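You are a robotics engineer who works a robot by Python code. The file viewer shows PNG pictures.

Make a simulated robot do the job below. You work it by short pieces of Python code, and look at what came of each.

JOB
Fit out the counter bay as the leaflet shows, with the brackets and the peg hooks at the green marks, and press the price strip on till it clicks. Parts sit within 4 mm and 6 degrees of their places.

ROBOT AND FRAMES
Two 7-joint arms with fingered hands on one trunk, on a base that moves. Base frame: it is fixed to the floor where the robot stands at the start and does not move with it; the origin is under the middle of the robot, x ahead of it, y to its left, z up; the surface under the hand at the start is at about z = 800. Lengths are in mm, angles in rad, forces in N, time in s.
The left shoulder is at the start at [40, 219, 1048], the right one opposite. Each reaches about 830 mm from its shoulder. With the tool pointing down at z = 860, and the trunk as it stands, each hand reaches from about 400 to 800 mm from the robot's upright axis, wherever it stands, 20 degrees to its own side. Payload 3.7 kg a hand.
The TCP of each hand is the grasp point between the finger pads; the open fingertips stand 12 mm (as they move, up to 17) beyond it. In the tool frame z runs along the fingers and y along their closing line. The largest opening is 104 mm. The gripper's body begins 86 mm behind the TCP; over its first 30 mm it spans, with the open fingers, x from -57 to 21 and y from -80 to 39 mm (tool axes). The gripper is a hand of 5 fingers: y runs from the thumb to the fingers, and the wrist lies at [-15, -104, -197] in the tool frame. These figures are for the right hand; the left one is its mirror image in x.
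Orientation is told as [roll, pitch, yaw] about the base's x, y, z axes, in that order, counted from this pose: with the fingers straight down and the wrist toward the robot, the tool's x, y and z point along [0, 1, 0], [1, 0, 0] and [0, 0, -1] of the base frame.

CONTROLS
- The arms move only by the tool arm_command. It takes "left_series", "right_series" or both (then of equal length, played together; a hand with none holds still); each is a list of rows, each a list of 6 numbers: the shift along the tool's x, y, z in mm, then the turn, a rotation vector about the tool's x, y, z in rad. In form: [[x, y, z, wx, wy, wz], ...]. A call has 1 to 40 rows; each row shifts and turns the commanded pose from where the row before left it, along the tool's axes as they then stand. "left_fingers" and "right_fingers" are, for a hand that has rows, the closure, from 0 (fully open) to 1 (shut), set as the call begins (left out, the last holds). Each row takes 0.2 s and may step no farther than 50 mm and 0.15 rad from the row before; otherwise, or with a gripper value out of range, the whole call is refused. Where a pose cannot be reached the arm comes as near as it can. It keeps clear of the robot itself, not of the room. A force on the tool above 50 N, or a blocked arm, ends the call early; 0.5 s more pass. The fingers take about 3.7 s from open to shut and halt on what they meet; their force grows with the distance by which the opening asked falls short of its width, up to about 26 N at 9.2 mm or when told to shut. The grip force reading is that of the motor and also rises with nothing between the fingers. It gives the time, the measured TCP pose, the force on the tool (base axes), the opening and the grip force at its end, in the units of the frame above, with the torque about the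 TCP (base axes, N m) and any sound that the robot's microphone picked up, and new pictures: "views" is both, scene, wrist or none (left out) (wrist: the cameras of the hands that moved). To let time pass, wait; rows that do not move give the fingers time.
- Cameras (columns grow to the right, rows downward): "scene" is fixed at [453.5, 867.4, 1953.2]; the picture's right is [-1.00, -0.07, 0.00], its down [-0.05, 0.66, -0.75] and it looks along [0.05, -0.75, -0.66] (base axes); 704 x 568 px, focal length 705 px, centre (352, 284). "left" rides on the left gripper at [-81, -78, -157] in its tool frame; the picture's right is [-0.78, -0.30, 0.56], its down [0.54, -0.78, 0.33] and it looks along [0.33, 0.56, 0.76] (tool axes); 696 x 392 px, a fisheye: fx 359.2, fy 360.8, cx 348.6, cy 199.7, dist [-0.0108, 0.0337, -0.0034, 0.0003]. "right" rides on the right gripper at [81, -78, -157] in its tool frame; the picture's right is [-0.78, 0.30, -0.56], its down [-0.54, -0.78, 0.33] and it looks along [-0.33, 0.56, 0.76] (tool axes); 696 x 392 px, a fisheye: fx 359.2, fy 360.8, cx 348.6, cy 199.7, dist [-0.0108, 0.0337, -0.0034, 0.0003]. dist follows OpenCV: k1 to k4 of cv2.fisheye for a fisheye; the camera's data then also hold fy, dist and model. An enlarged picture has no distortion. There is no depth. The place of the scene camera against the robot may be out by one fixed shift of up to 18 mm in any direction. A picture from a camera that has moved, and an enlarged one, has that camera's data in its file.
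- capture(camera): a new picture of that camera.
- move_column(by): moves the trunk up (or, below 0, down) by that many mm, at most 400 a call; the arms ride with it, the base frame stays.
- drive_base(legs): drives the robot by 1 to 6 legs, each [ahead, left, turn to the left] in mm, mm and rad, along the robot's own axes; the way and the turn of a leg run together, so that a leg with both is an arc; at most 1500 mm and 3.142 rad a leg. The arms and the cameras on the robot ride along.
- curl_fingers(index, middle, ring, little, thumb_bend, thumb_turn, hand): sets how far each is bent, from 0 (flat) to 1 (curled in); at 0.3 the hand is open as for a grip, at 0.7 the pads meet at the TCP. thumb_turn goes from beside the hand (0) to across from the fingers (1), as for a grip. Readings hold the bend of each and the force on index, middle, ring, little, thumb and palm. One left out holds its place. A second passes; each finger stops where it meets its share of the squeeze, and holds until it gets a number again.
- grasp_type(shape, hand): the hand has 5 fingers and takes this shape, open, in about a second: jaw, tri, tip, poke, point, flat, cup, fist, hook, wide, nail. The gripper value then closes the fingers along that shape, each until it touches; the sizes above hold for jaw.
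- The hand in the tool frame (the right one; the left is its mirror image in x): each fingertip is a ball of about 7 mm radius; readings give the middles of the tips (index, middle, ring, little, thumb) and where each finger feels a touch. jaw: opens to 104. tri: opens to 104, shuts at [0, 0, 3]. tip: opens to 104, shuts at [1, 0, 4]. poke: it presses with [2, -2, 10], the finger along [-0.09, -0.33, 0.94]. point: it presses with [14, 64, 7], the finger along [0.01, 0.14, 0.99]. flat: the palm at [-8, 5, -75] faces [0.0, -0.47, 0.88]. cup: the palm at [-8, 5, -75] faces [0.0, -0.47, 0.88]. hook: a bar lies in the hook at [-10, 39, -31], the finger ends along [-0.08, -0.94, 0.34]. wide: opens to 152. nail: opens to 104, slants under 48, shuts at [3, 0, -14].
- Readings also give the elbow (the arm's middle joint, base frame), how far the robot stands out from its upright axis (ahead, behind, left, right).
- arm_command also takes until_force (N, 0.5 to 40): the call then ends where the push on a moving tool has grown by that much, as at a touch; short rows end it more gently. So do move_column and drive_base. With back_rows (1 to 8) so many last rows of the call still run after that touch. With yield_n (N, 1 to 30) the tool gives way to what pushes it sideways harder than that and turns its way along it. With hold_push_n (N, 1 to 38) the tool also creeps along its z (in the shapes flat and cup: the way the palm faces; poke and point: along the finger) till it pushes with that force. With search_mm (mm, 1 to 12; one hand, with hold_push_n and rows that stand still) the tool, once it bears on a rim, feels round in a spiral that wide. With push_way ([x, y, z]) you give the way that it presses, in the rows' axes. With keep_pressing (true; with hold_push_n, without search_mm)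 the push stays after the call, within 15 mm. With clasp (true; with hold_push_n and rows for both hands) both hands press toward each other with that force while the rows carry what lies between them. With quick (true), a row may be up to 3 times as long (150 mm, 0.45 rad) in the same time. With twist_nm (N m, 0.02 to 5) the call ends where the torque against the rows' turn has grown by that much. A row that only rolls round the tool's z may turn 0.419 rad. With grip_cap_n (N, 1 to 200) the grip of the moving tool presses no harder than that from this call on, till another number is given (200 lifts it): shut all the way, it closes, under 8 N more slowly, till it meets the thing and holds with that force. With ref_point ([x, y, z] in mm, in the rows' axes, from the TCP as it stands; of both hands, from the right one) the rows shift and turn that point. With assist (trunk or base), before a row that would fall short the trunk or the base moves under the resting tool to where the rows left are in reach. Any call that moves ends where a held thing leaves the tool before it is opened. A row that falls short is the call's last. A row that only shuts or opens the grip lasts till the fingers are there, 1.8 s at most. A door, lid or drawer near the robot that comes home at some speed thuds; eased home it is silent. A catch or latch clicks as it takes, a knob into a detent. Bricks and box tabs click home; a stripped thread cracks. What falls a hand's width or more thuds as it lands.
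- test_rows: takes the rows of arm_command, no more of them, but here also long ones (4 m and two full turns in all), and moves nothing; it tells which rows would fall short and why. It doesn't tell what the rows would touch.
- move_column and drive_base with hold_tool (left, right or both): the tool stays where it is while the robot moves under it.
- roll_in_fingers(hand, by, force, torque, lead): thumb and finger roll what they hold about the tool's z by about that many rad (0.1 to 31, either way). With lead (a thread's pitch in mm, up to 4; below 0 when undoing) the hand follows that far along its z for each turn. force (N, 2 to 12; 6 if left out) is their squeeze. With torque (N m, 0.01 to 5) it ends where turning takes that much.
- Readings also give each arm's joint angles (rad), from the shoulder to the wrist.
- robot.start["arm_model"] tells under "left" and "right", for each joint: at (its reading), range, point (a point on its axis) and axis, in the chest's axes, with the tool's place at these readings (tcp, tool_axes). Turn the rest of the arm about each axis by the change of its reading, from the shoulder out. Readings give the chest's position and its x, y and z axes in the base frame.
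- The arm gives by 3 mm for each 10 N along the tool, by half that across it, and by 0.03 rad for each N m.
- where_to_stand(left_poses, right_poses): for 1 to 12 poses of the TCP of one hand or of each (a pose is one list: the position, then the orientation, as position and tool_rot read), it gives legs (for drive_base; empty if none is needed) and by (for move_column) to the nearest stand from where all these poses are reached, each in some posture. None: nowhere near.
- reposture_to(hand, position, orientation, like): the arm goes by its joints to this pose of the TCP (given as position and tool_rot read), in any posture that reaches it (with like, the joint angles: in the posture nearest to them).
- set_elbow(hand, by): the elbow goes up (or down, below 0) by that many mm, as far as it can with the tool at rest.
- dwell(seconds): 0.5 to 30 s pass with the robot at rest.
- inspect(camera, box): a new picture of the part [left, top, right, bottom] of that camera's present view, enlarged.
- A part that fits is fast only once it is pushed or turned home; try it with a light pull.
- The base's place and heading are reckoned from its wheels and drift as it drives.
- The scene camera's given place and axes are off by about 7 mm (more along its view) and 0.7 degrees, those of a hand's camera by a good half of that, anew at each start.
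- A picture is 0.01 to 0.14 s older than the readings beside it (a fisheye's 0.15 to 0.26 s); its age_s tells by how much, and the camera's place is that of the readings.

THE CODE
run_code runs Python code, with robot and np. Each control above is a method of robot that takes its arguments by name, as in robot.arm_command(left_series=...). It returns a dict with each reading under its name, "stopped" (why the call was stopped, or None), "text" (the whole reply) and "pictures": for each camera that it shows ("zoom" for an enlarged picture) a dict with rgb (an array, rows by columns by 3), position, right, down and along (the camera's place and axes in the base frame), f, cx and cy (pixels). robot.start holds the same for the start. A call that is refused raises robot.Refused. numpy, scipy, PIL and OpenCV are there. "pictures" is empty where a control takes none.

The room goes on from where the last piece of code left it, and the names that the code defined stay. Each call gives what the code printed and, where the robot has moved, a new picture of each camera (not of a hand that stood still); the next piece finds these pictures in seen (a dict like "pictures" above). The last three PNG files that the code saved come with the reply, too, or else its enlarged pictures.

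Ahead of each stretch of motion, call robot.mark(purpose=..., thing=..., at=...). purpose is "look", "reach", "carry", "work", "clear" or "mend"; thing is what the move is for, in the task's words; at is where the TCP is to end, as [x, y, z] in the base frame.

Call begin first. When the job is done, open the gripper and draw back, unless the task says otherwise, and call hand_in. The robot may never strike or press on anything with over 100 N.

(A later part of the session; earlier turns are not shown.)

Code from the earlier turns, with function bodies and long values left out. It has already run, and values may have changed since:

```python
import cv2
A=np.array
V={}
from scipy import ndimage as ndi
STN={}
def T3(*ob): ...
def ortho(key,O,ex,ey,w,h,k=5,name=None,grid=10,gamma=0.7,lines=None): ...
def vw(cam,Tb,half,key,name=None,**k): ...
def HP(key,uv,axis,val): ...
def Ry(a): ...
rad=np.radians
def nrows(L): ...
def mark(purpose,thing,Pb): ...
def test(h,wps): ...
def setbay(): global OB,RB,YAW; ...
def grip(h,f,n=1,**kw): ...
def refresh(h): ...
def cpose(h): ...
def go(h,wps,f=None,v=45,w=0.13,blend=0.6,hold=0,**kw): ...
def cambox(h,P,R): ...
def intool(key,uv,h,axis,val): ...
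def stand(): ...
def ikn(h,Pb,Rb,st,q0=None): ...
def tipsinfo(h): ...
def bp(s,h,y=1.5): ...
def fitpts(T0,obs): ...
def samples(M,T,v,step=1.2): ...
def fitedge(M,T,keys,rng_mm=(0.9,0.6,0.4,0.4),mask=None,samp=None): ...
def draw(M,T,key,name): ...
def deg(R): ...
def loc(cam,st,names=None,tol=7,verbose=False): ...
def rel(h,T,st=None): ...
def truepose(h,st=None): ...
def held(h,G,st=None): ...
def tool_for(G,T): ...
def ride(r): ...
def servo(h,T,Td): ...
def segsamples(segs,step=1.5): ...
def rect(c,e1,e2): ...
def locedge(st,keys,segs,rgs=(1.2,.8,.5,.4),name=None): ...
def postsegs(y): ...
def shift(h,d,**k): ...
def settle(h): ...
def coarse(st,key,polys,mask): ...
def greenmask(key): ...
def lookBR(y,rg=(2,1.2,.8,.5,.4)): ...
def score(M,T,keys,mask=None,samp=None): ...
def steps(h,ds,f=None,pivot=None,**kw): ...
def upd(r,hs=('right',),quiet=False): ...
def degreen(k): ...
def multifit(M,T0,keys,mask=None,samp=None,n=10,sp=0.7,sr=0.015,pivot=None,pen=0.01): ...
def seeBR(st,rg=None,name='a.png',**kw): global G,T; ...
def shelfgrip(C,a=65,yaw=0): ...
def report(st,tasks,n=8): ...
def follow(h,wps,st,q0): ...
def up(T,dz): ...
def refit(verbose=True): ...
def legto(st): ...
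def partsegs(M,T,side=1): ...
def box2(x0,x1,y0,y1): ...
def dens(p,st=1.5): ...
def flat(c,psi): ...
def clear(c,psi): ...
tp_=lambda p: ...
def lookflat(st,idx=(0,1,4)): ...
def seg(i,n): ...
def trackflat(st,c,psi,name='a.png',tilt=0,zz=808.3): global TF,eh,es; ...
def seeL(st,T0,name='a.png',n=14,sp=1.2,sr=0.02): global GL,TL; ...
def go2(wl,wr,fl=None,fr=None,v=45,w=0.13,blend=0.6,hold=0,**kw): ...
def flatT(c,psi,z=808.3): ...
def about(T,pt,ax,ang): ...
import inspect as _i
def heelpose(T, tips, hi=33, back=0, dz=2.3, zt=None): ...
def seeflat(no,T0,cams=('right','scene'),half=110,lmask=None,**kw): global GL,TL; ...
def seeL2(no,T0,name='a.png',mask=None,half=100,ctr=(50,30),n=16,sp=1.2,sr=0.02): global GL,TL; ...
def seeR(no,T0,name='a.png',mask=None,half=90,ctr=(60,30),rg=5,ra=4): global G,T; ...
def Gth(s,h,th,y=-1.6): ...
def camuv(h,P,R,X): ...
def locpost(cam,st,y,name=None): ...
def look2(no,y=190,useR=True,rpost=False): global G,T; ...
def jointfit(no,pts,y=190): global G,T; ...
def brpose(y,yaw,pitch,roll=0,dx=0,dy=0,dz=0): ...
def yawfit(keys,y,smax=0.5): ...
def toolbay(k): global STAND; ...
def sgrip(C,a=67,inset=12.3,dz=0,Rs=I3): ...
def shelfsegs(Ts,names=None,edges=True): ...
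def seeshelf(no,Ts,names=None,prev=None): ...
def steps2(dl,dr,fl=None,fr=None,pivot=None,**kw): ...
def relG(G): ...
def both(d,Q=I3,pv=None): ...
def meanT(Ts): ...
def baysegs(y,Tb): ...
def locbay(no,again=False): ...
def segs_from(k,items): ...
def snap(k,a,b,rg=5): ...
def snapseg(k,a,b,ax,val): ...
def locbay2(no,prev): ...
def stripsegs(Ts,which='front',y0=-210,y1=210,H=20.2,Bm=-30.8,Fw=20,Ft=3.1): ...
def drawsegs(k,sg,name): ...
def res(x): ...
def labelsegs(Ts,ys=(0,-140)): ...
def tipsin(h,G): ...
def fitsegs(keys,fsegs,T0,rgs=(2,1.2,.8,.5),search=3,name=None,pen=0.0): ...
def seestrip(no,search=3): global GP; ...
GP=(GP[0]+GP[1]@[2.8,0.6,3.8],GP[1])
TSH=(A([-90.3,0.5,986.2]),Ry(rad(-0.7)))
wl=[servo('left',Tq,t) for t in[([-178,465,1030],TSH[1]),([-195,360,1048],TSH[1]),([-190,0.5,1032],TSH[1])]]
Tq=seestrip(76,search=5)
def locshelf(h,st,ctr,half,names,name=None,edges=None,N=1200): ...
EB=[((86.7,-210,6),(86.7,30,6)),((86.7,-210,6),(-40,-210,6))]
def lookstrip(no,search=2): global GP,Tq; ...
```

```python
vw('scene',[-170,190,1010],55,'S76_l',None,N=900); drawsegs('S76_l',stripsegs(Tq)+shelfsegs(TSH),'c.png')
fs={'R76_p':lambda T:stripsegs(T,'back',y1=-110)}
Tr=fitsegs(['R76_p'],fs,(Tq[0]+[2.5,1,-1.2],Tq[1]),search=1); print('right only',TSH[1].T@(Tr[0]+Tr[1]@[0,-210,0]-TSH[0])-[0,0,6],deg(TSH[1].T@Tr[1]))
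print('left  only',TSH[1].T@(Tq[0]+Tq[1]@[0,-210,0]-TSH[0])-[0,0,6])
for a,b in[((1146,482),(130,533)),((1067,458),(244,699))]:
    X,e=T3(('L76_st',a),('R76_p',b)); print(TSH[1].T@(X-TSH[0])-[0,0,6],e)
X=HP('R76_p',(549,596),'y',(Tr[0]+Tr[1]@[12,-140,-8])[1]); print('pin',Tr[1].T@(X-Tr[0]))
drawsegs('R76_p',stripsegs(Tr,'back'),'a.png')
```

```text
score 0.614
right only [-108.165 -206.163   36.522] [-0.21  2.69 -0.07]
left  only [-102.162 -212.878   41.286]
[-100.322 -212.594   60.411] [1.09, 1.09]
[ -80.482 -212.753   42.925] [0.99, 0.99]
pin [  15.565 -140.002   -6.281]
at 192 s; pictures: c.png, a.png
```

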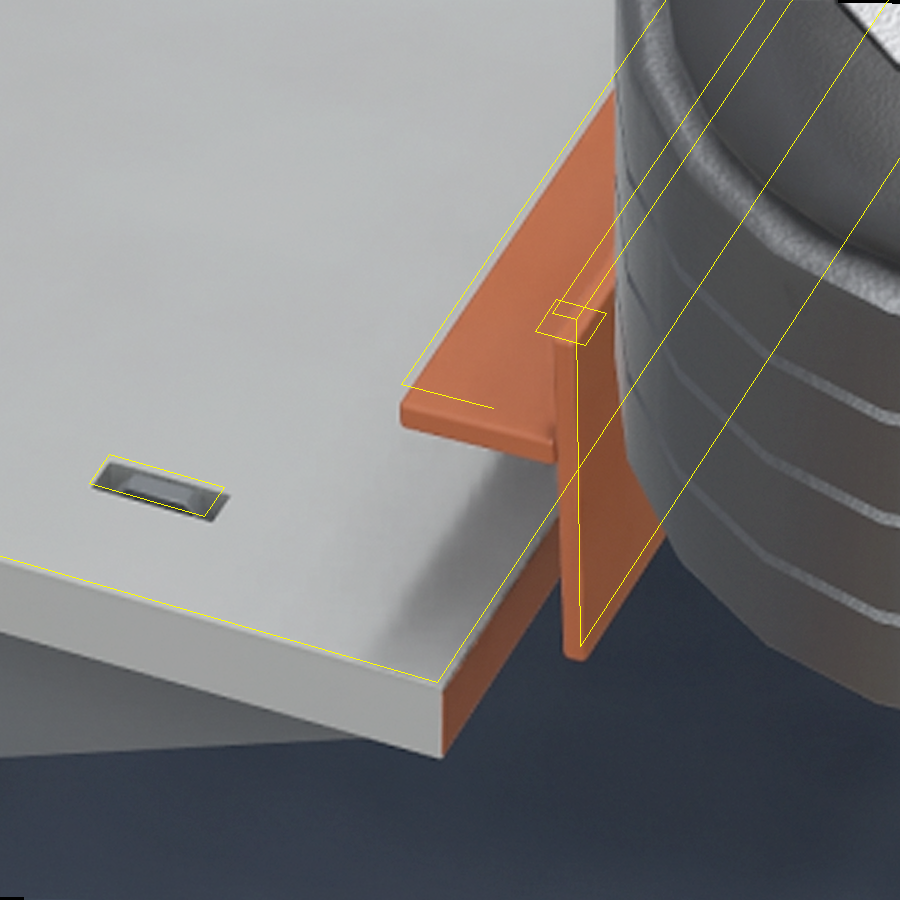

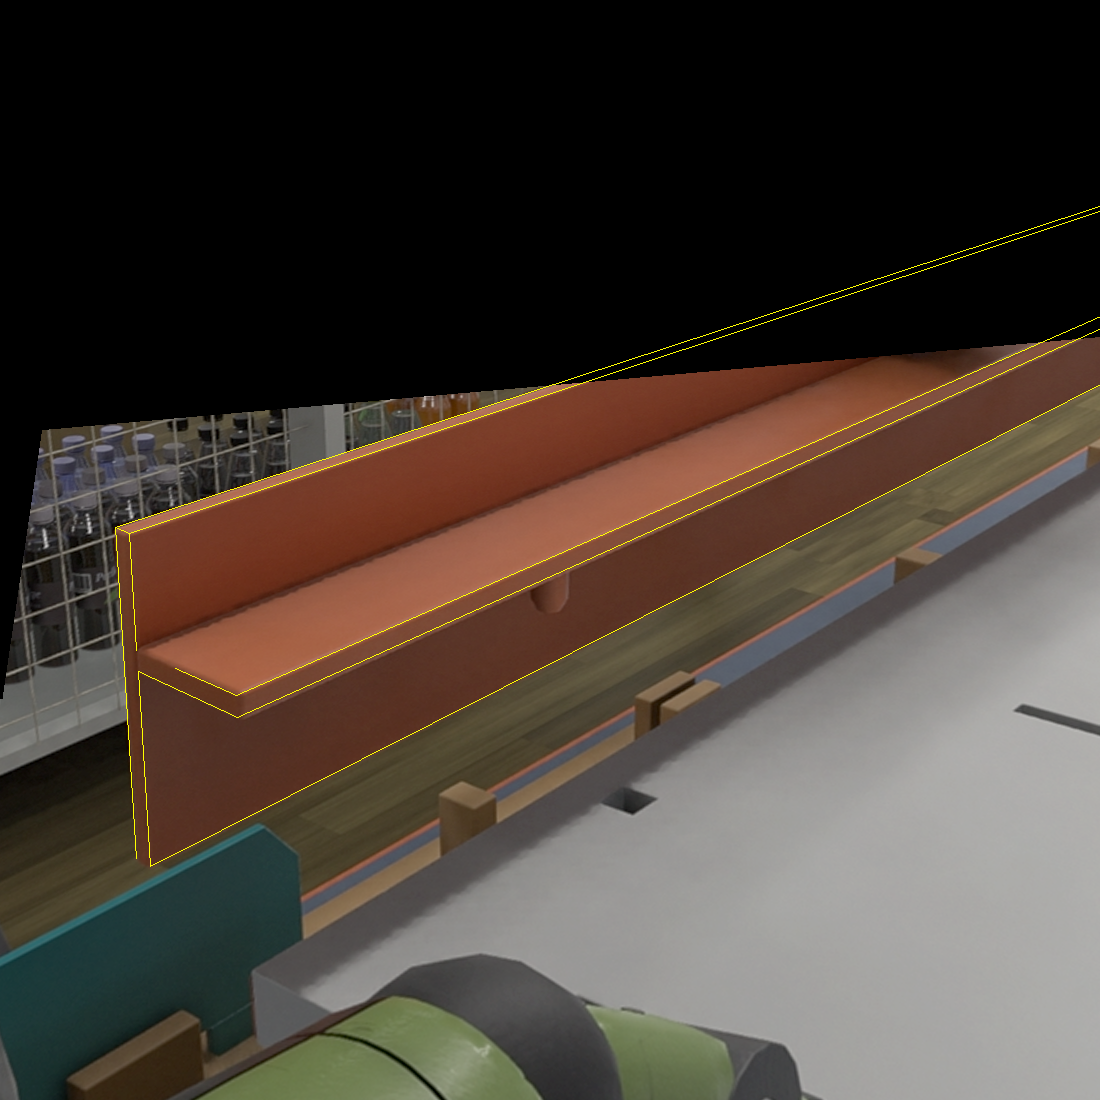

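```python
steps('left',[[1.5,0.3,-3,0,-0.3,0],[3.5,0.5,-8,0,-0.4,0.1],[3.5,0.5,-9,0,-0.4,0],[3,0.3,-5,0,-0.2,0],[1.7,0,-1.5]],pivot=Tq[0],until_force=3)
lookstrip(77,search=2); vw('scene',[-170,190,1000],55,'S77_l',None,N=900); drawsegs('S77_l',stripsegs(Tq)+shelfsegs(TSH),'c.png')
```

```text
t 194.1 stopped:  {'left_touch': [[-8.2, 1.0, 3.6], [9.3, 0.2, 2.6], None, None, [-0.6, -2.9, 2.6]]}
  left P [-179.7    0.6 1019. ] F [-0.8 -0.6 -0.8] T [0.01 0.   0.  ] w 0.8 g 16.3 ff [8.3, 5.8, 0.0, 0.0, 14.4, 0.0]
  rest [-179.4    2.1 1019.8] cmd [-176.9    2.  1018.4]
locedge L77 [241] [ 0.02 -1.43  1.55] [0.6 1.7 1.8] med 0.13
locedge R77 [239] [ 2.12  0.9  -1.17] [ 1.3 -0.1  5. ] med 0.09
score 1.687
strip in shelf [-88.062   0.489  14.788] [ 0.16 -0.42 -0.35]
at 194 s; pictures: scene, left, a.png, b.png, c.png
```

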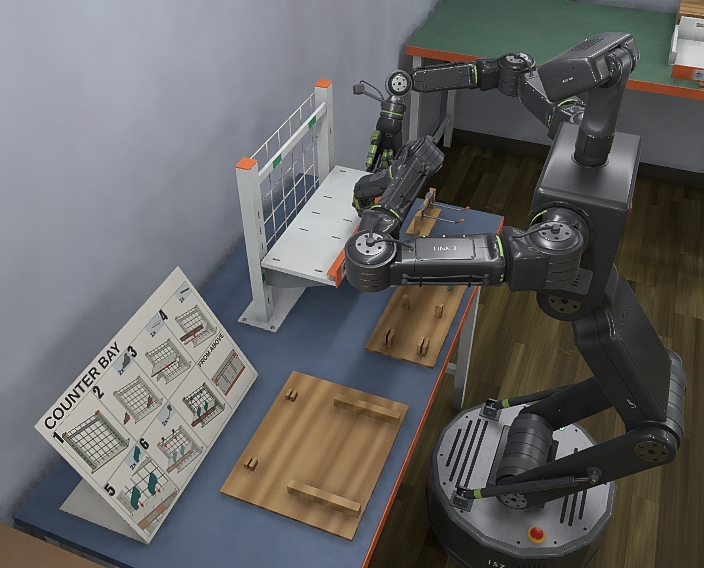

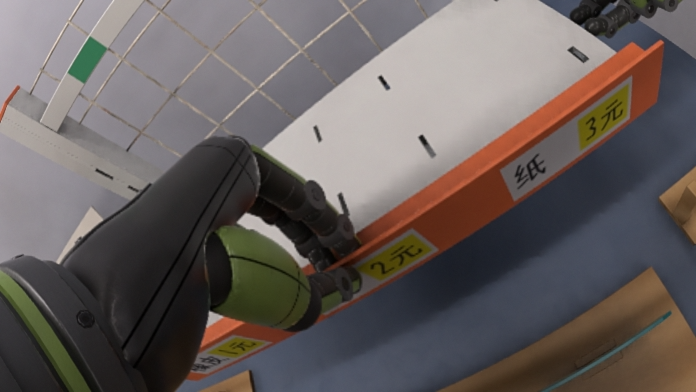

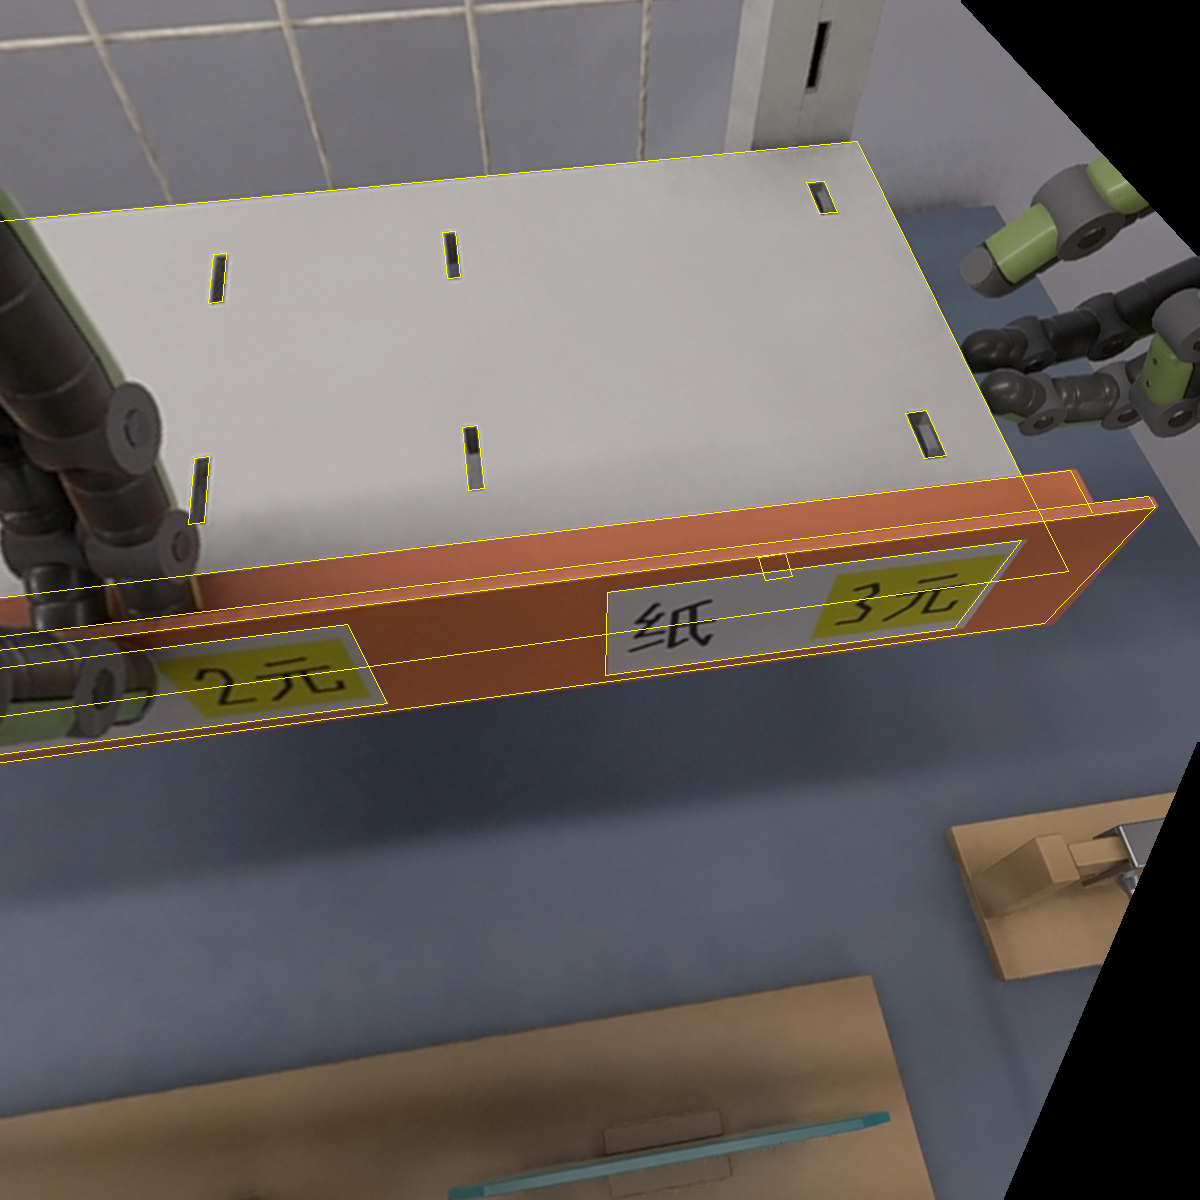

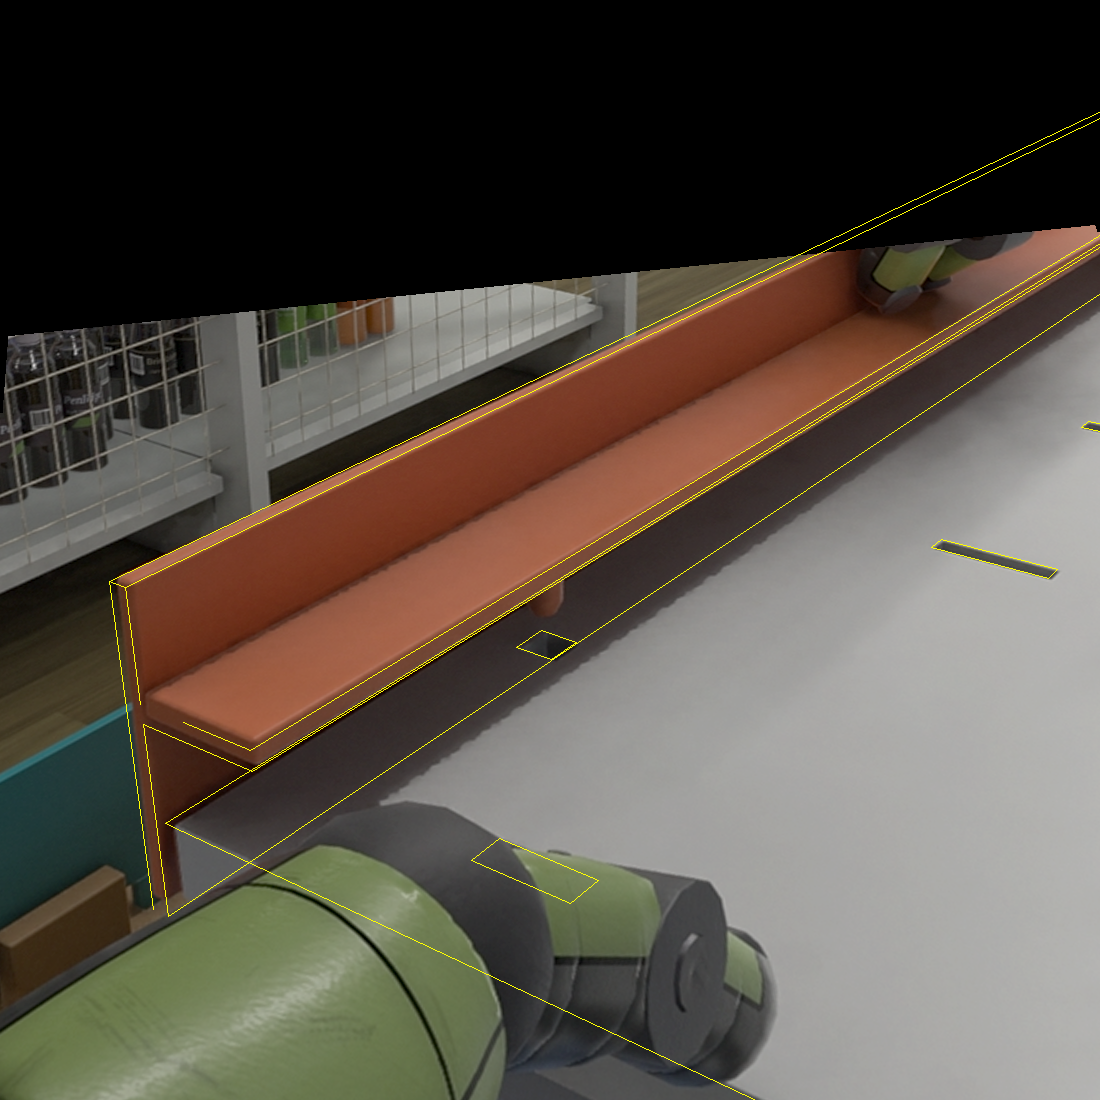

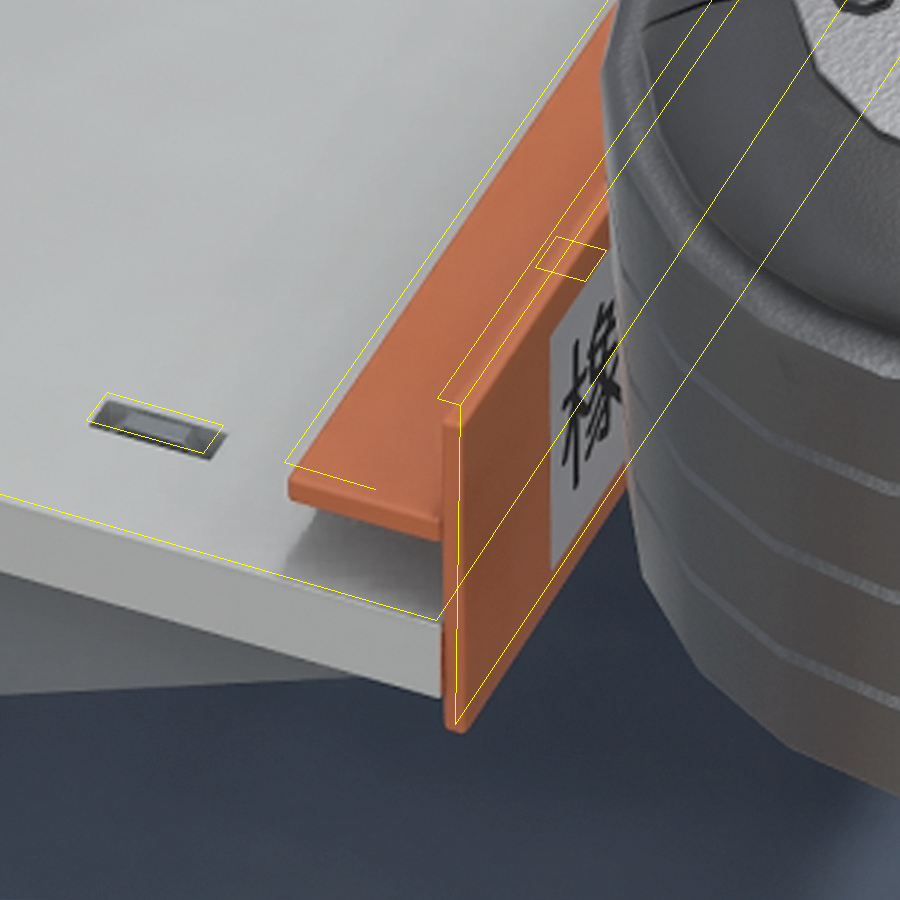

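```python
steps('left',[[0.3,-0.4,-2],[0,0,-2.5],[0,0,-2.5],[0,0,-2.5],[0,0,-2.5],[0,0,-2.5],[0,0,-2]],until_force=4)
lookstrip(78,search=2); vw('scene',[-170,190,1000],55,'S78_l',None,N=900); drawsegs('S78_l',stripsegs(Tq)+shelfsegs(TSH),'c.png')
```

```text
t 196.1 stopped: stopped in row 7 (left hand): the force on the tool changed by as much as was asked; the commanded pose now li {'left_touch': [[-8.0, 0.0, 2.7], [9.2, 0.8, 2.8], None, None, [0.5, -2.9, 3.5]], 'heard': 'snap'}
  left P [-178.3    1.  1006.1] F [-0.5  0.8 -2.2] T [ 0.03 -0.01  0.03] w 1.0 g 15.9 ff [8.0, 6.0, 0.1, 0.0, 14.4, 0.0]
  rest [-179.2    2.6 1006.7] cmd [-176.6    1.6 1006.7]
locedge L78 [240] [ 0.3  -2.21  0.02] [-1.1  0.5  1.2] med 0.125
locedge R78 [240] [ 1.64  0.66 -1.52] [ 1.9 -0.8  3.7] med 0.085
score 1.663
strip in shelf [-87.796   0.057   0.316] [ 0.38 -0.99  0.17]
at 196 s; pictures: scene, left, a.png, b.png, c.png
```

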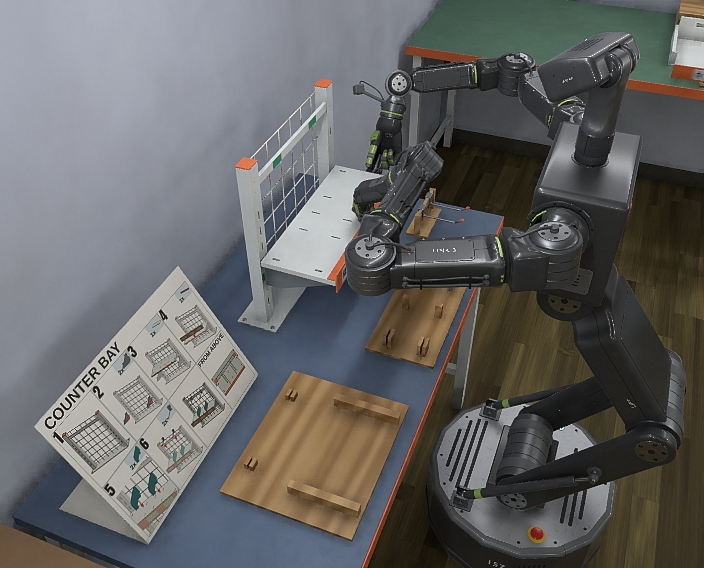

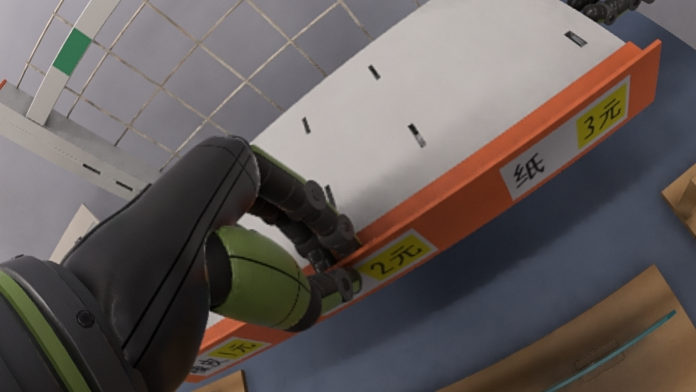

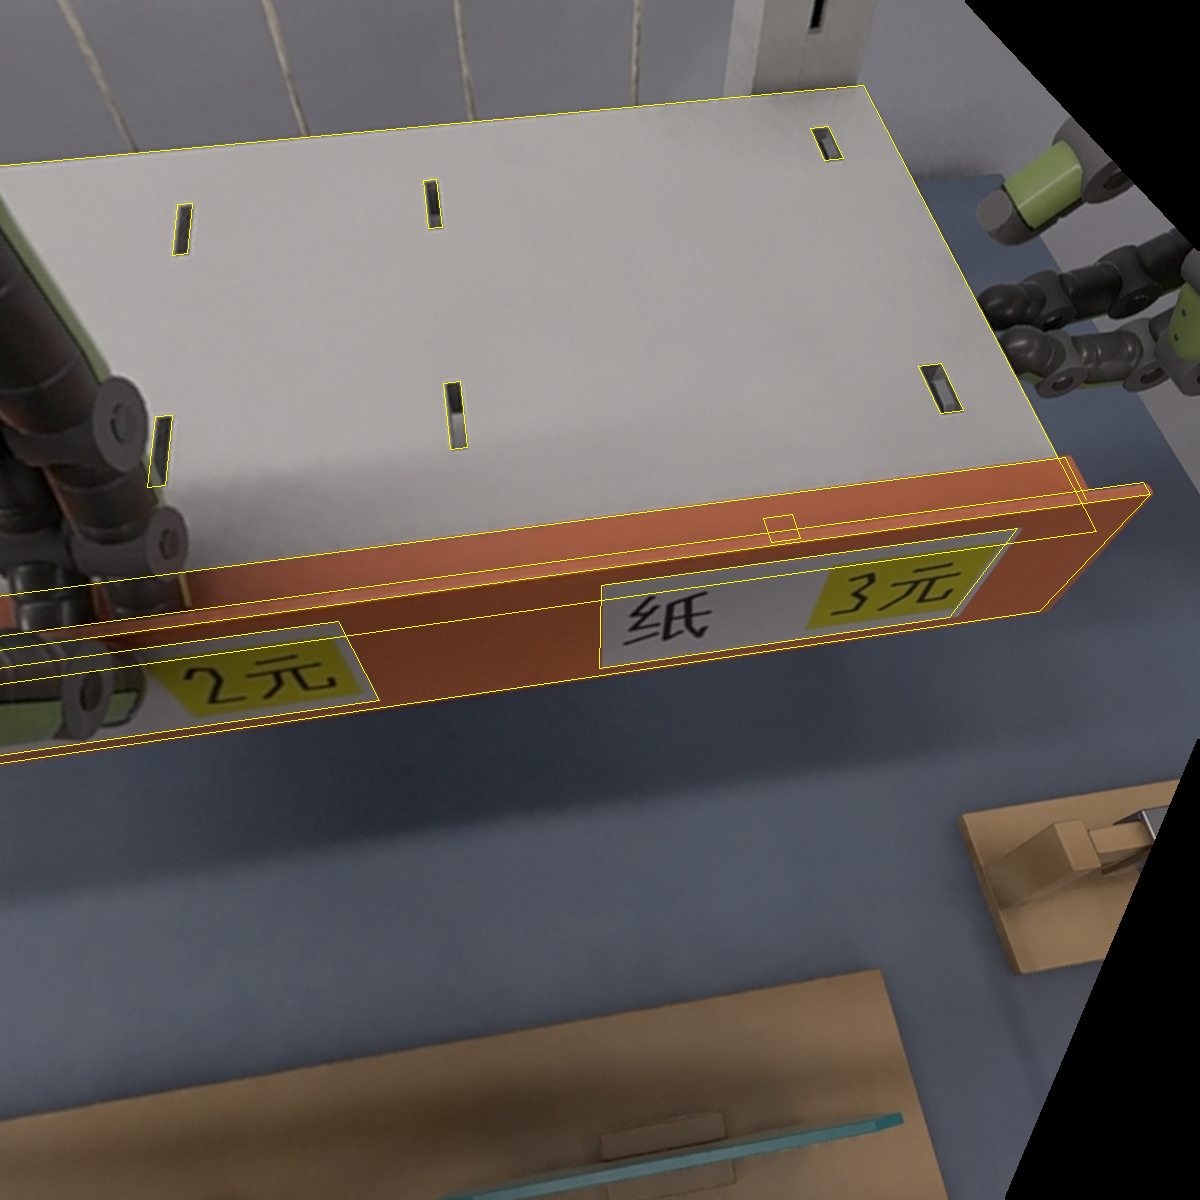

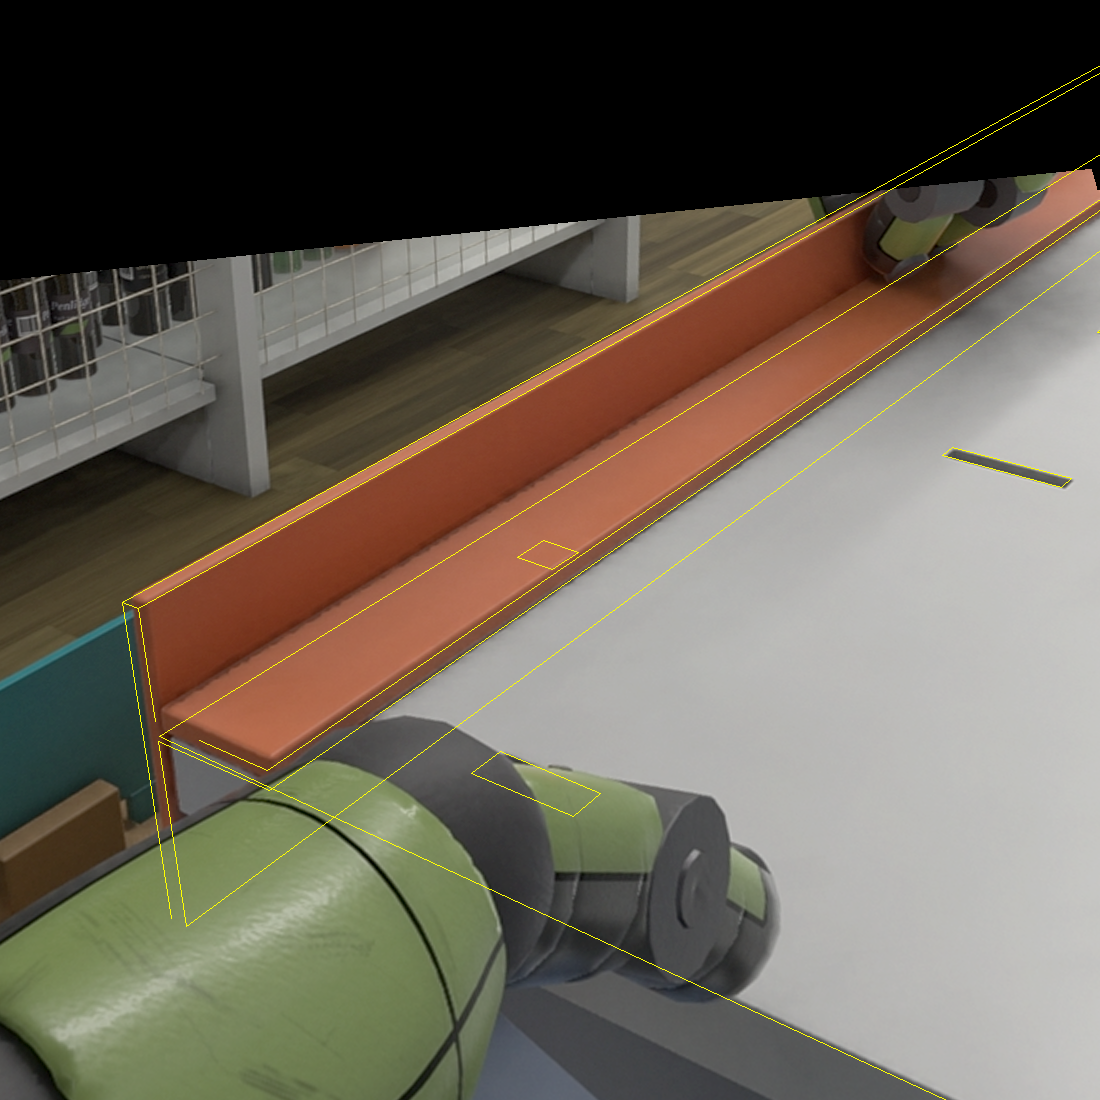

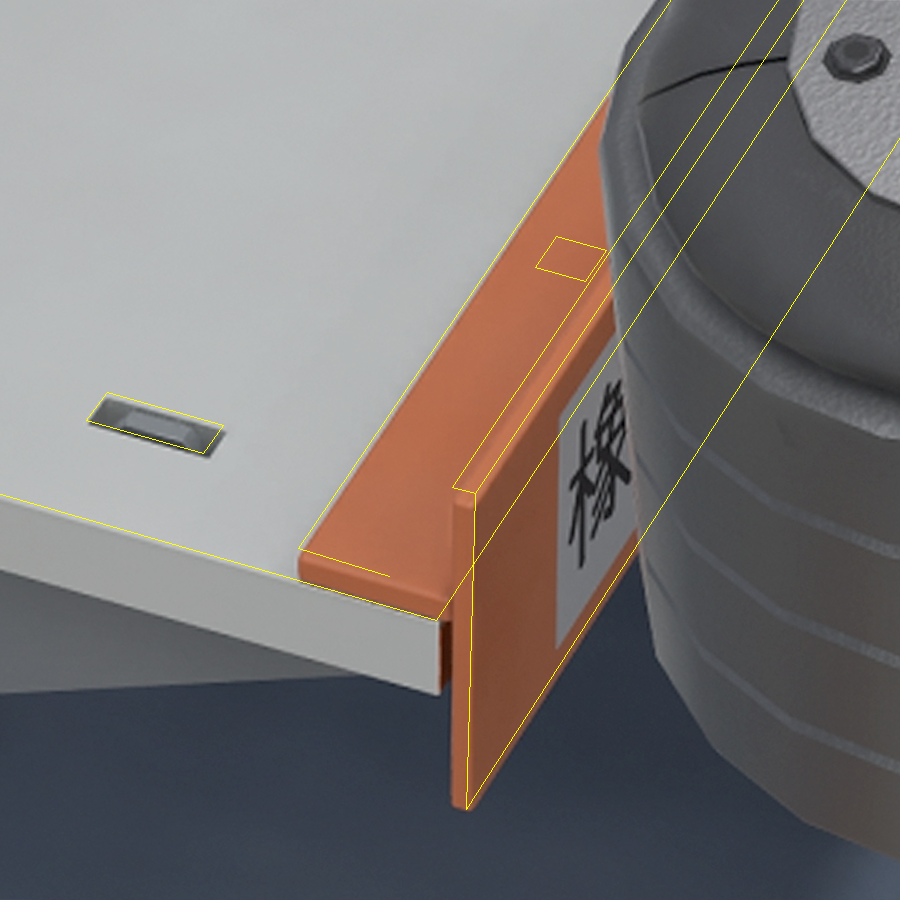

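```python
mark('work','price strip',cpose('left')[0]+[0,0,-4])
r=steps('left',[[0,0,-1.5],[0,0,-1.5],[0,0,-1.2],[0,0,-1],[0,0,-0.8],[0,0,0],[0,0,0]]); print(r['text'][-400:])
```

```text
t 197.6 stopped:  {'left_touch': [[-6.6, 1.3, 5.0], [9.9, -0.8, 2.4], None, None, [0.6, -4.0, 3.3]]}
  left P [-178.3    1.7 1004.9] F [-2.5  0.9  8.8] T [0.   0.   0.05] w 1.2 g 15.6 ff [10.5, 6.5, 0.0, 0.1, 16.8, 0.0]
  rest [-178.9    2.2 1005.2] cmd [-176.6    1.6 1000.7]
.899, -1.735, 1.356, 2.122, -1.239, 1.895]
right_elbow: [161.5, -832.1, 1189.0]
left joints allow a turn about the tool's z of: [4.189, -2.094]
trunk travel left (down, up): [-411.0, 61.0]
robot x, y, heading: [67.0, -320.7, -0.32]
stands out: [574.0, 337.0, 399.0, 523.0]
chest position: [68.2, -325.0, 1173.5]
chest axes: [[0.9491, -0.315, -0.0013], [0.315, 0.9491, 0.0012], [0.0008, -0.0016, 1.0]]
at 198 s; pictures: scene
```

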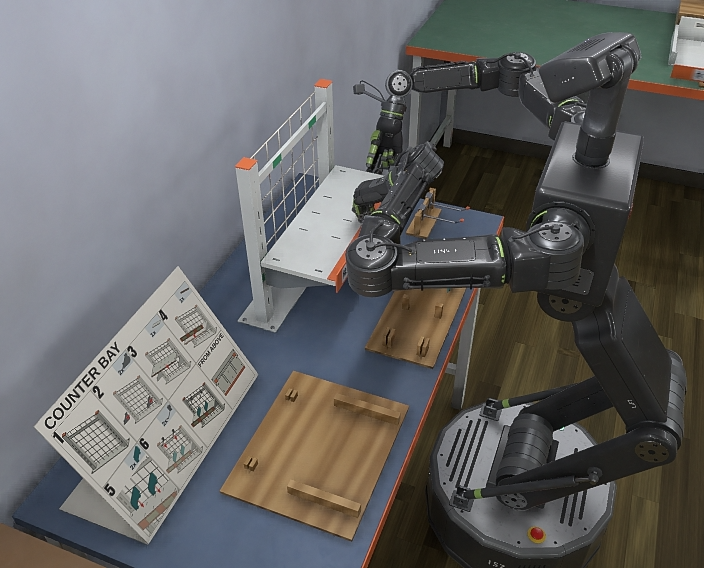

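```python
r=steps('left',[[0,0,3],[-0.5,0,2.5],[0,0,1.5],[0,0,1],[0,0,0],[0,0,0]])
settle('left'); settle('right'); vw('scene',[-170,190,1000],55,'S79_l','a.png',N=900); STN['R79']=STN['R78'].copy(); vw('right',[-170,-170,995],50,'R79_p','b.png',N=900);
```

```text
t 199.0 stopped:  {'left_touch': [[-9.3, 0.8, 3.4], [8.7, 0.4, 2.5], None, None, [0.3, -3.1, 2.7]]}
  left P [-178.3    1.8 1007.9] F [ 1.  -0.9 -1.7] T [-0.02  0.02  0.02] w 1.5 g 16.4 ff [8.4, 5.9, 0.0, 0.1, 13.8, 0.1]
  rest [-179.2    1.9 1005.3] cmd [-177.1    1.6 1008.7]
at 199 s; pictures: scene, a.png, b.png
```

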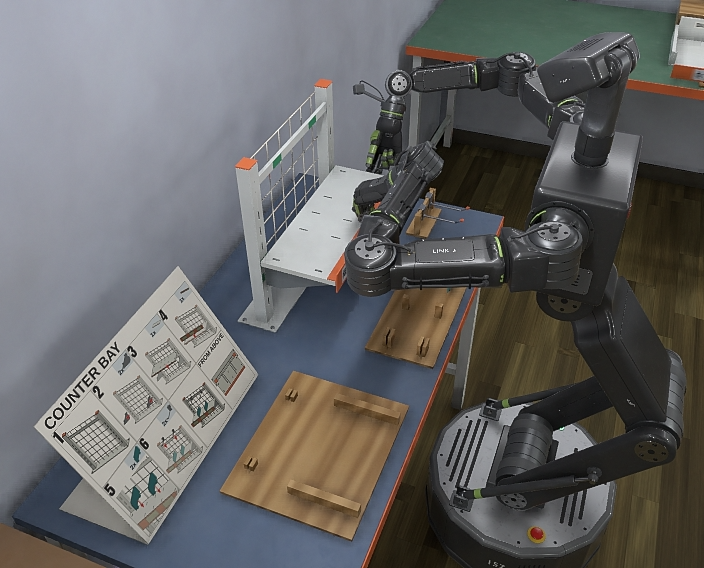

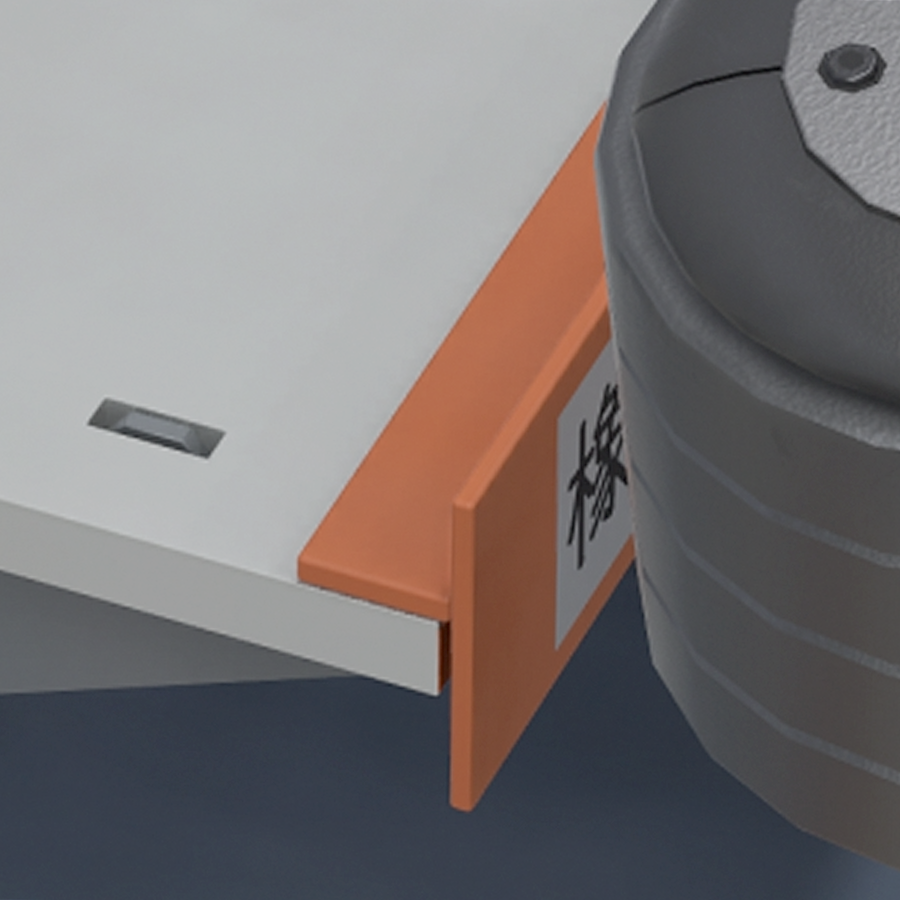

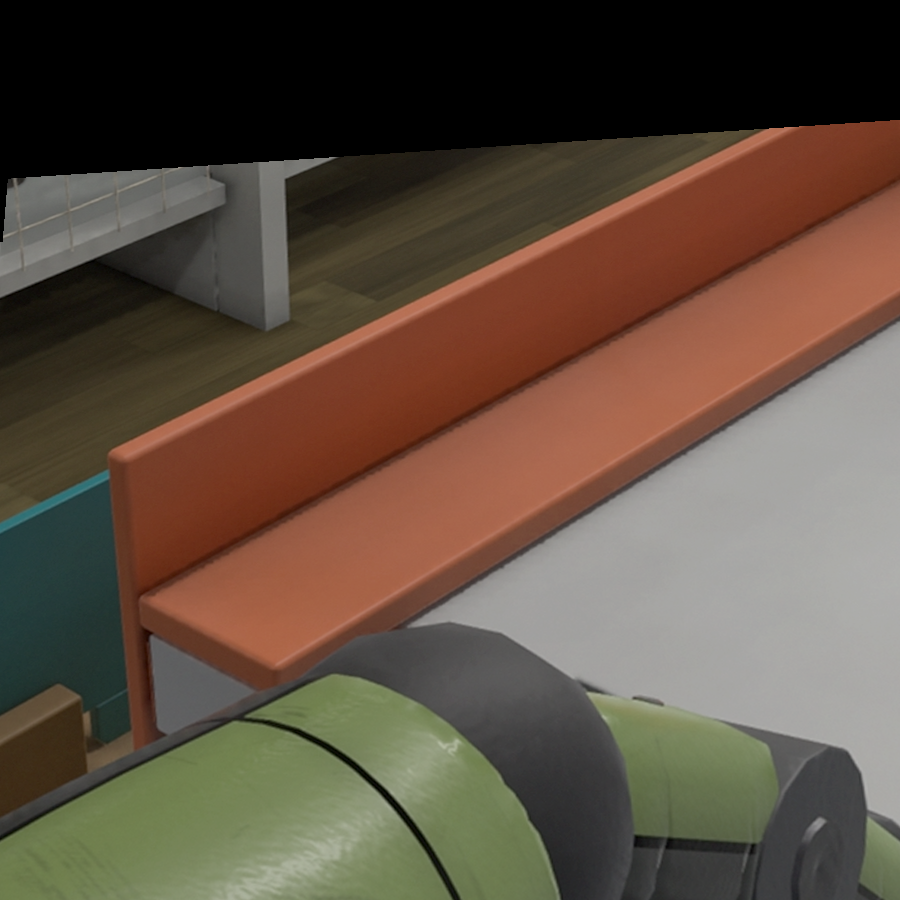

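```python
r=steps('left',[[0,0,1.6],[0,0,0],[0,0,0],[0,0,0]])
settle('left'); settle('right'); vw('scene',[-170,190,1000],55,'S80_l','a.png',N=900); STN['R80']=STN['R78'].copy(); vw('right',[-170,-170,995],50,'R80_p','b.png',N=900);
```

```text
t 199.9 stopped:  {'left_touch': [[-9.4, -0.1, 3.4], [9.7, 0.7, 2.1], None, None, [-0.1, -3.0, 3.2]]}
  left P [-179.     2.  1008.9] F [ 0.6 -0.  -4.3] T [-0.02 -0.02  0.03] w 1.5 g 16.2 ff [8.2, 5.8, 0.1, 0.1, 13.5, 0.1]
  rest [-179.5    2.  1008.3] cmd [-177.1    1.6 1010.3]
at 200 s; pictures: scene, a.png, b.png
```

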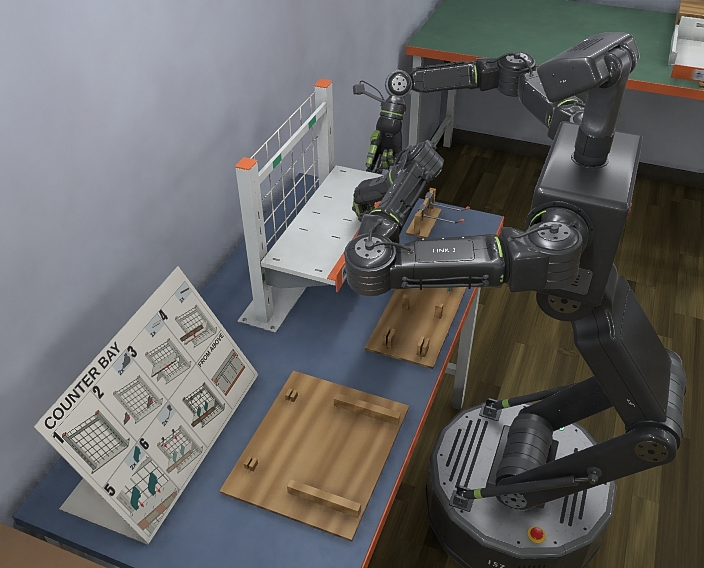

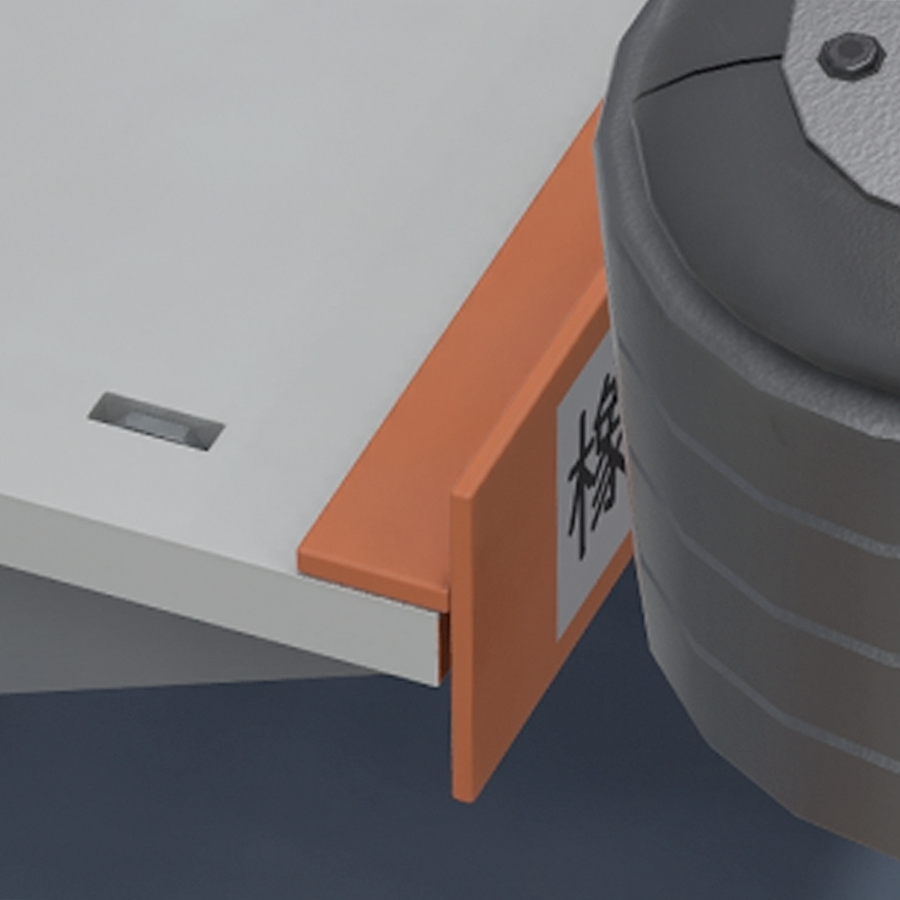

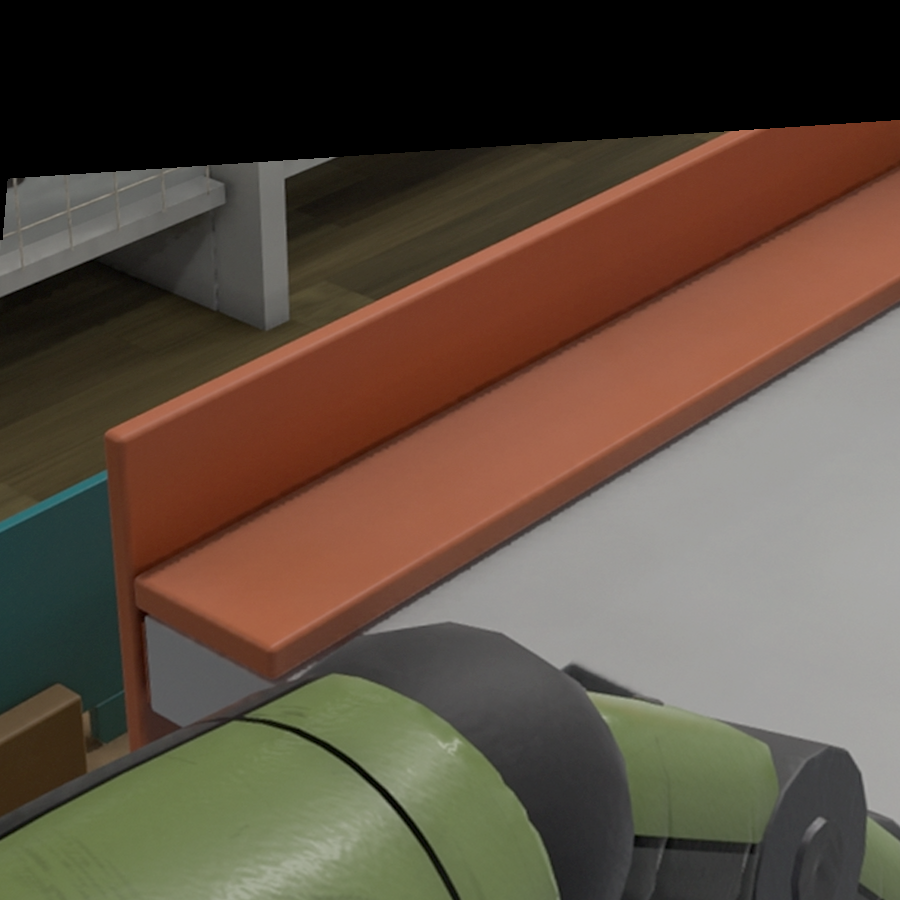

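```python
mark('clear','price strip',cpose('left')[0]+[0,0,30])
steps('left',[[0,0,-2],[0,0,-2]])
steps('left',[[0,0,0],[0,0,1]],f=0.76)
settle('left'); STN['L81']=STN['L78'].copy()
vw('left',[-364.5,-99.5,845],85,'L81_dv',None,N=1100); vw('scene',[-325,-99.5,845],100,'S81_dv','b.png',N=1100)
ortho('L81_dv',[-363,-20,880],[0,-1,0],[0,0,-1],160,80,7,'a.png',grid=10)
ortho('R0_dv',[-366,-20,880],[0,-1,0],[0,0,-1],160,80,7,'c.png',grid=10);
```

```text
t 200.6 stopped:  {'left_touch': [[-7.7, -0.2, 3.2], [9.3, 0.2, 1.3], None, None, [-0.3, -2.8, 3.0]]}
  left P [-179.2    1.5 1005.5] F [-1.2  0.2  0.7] T [0.   0.03 0.04] w 1.5 g 16.0 ff [8.0, 5.5, 0.0, 0.0, 15.2, 0.0]
  rest [-179.2    1.2 1005.4] cmd [-177.1    1.6 1006.3]
t 202.1 stopped:  {'left_touch': [None, [12.9, 19.2, 11.8], None, None, None]}
  left P [-179.1    1.2 1005.6] F [-0.5 -0.4  1.5] T [ 0.02 -0.04  0.  ] w 23.8 g 0.0 ff [0.0, 1.1, 0.1, 0.1, 0.0, 0.0]
  rest [-178.4    2.  1005.5] cmd [-177.1    1.6 1007.3]
at 202 s; pictures: scene, left, b.png, a.png, c.png
```

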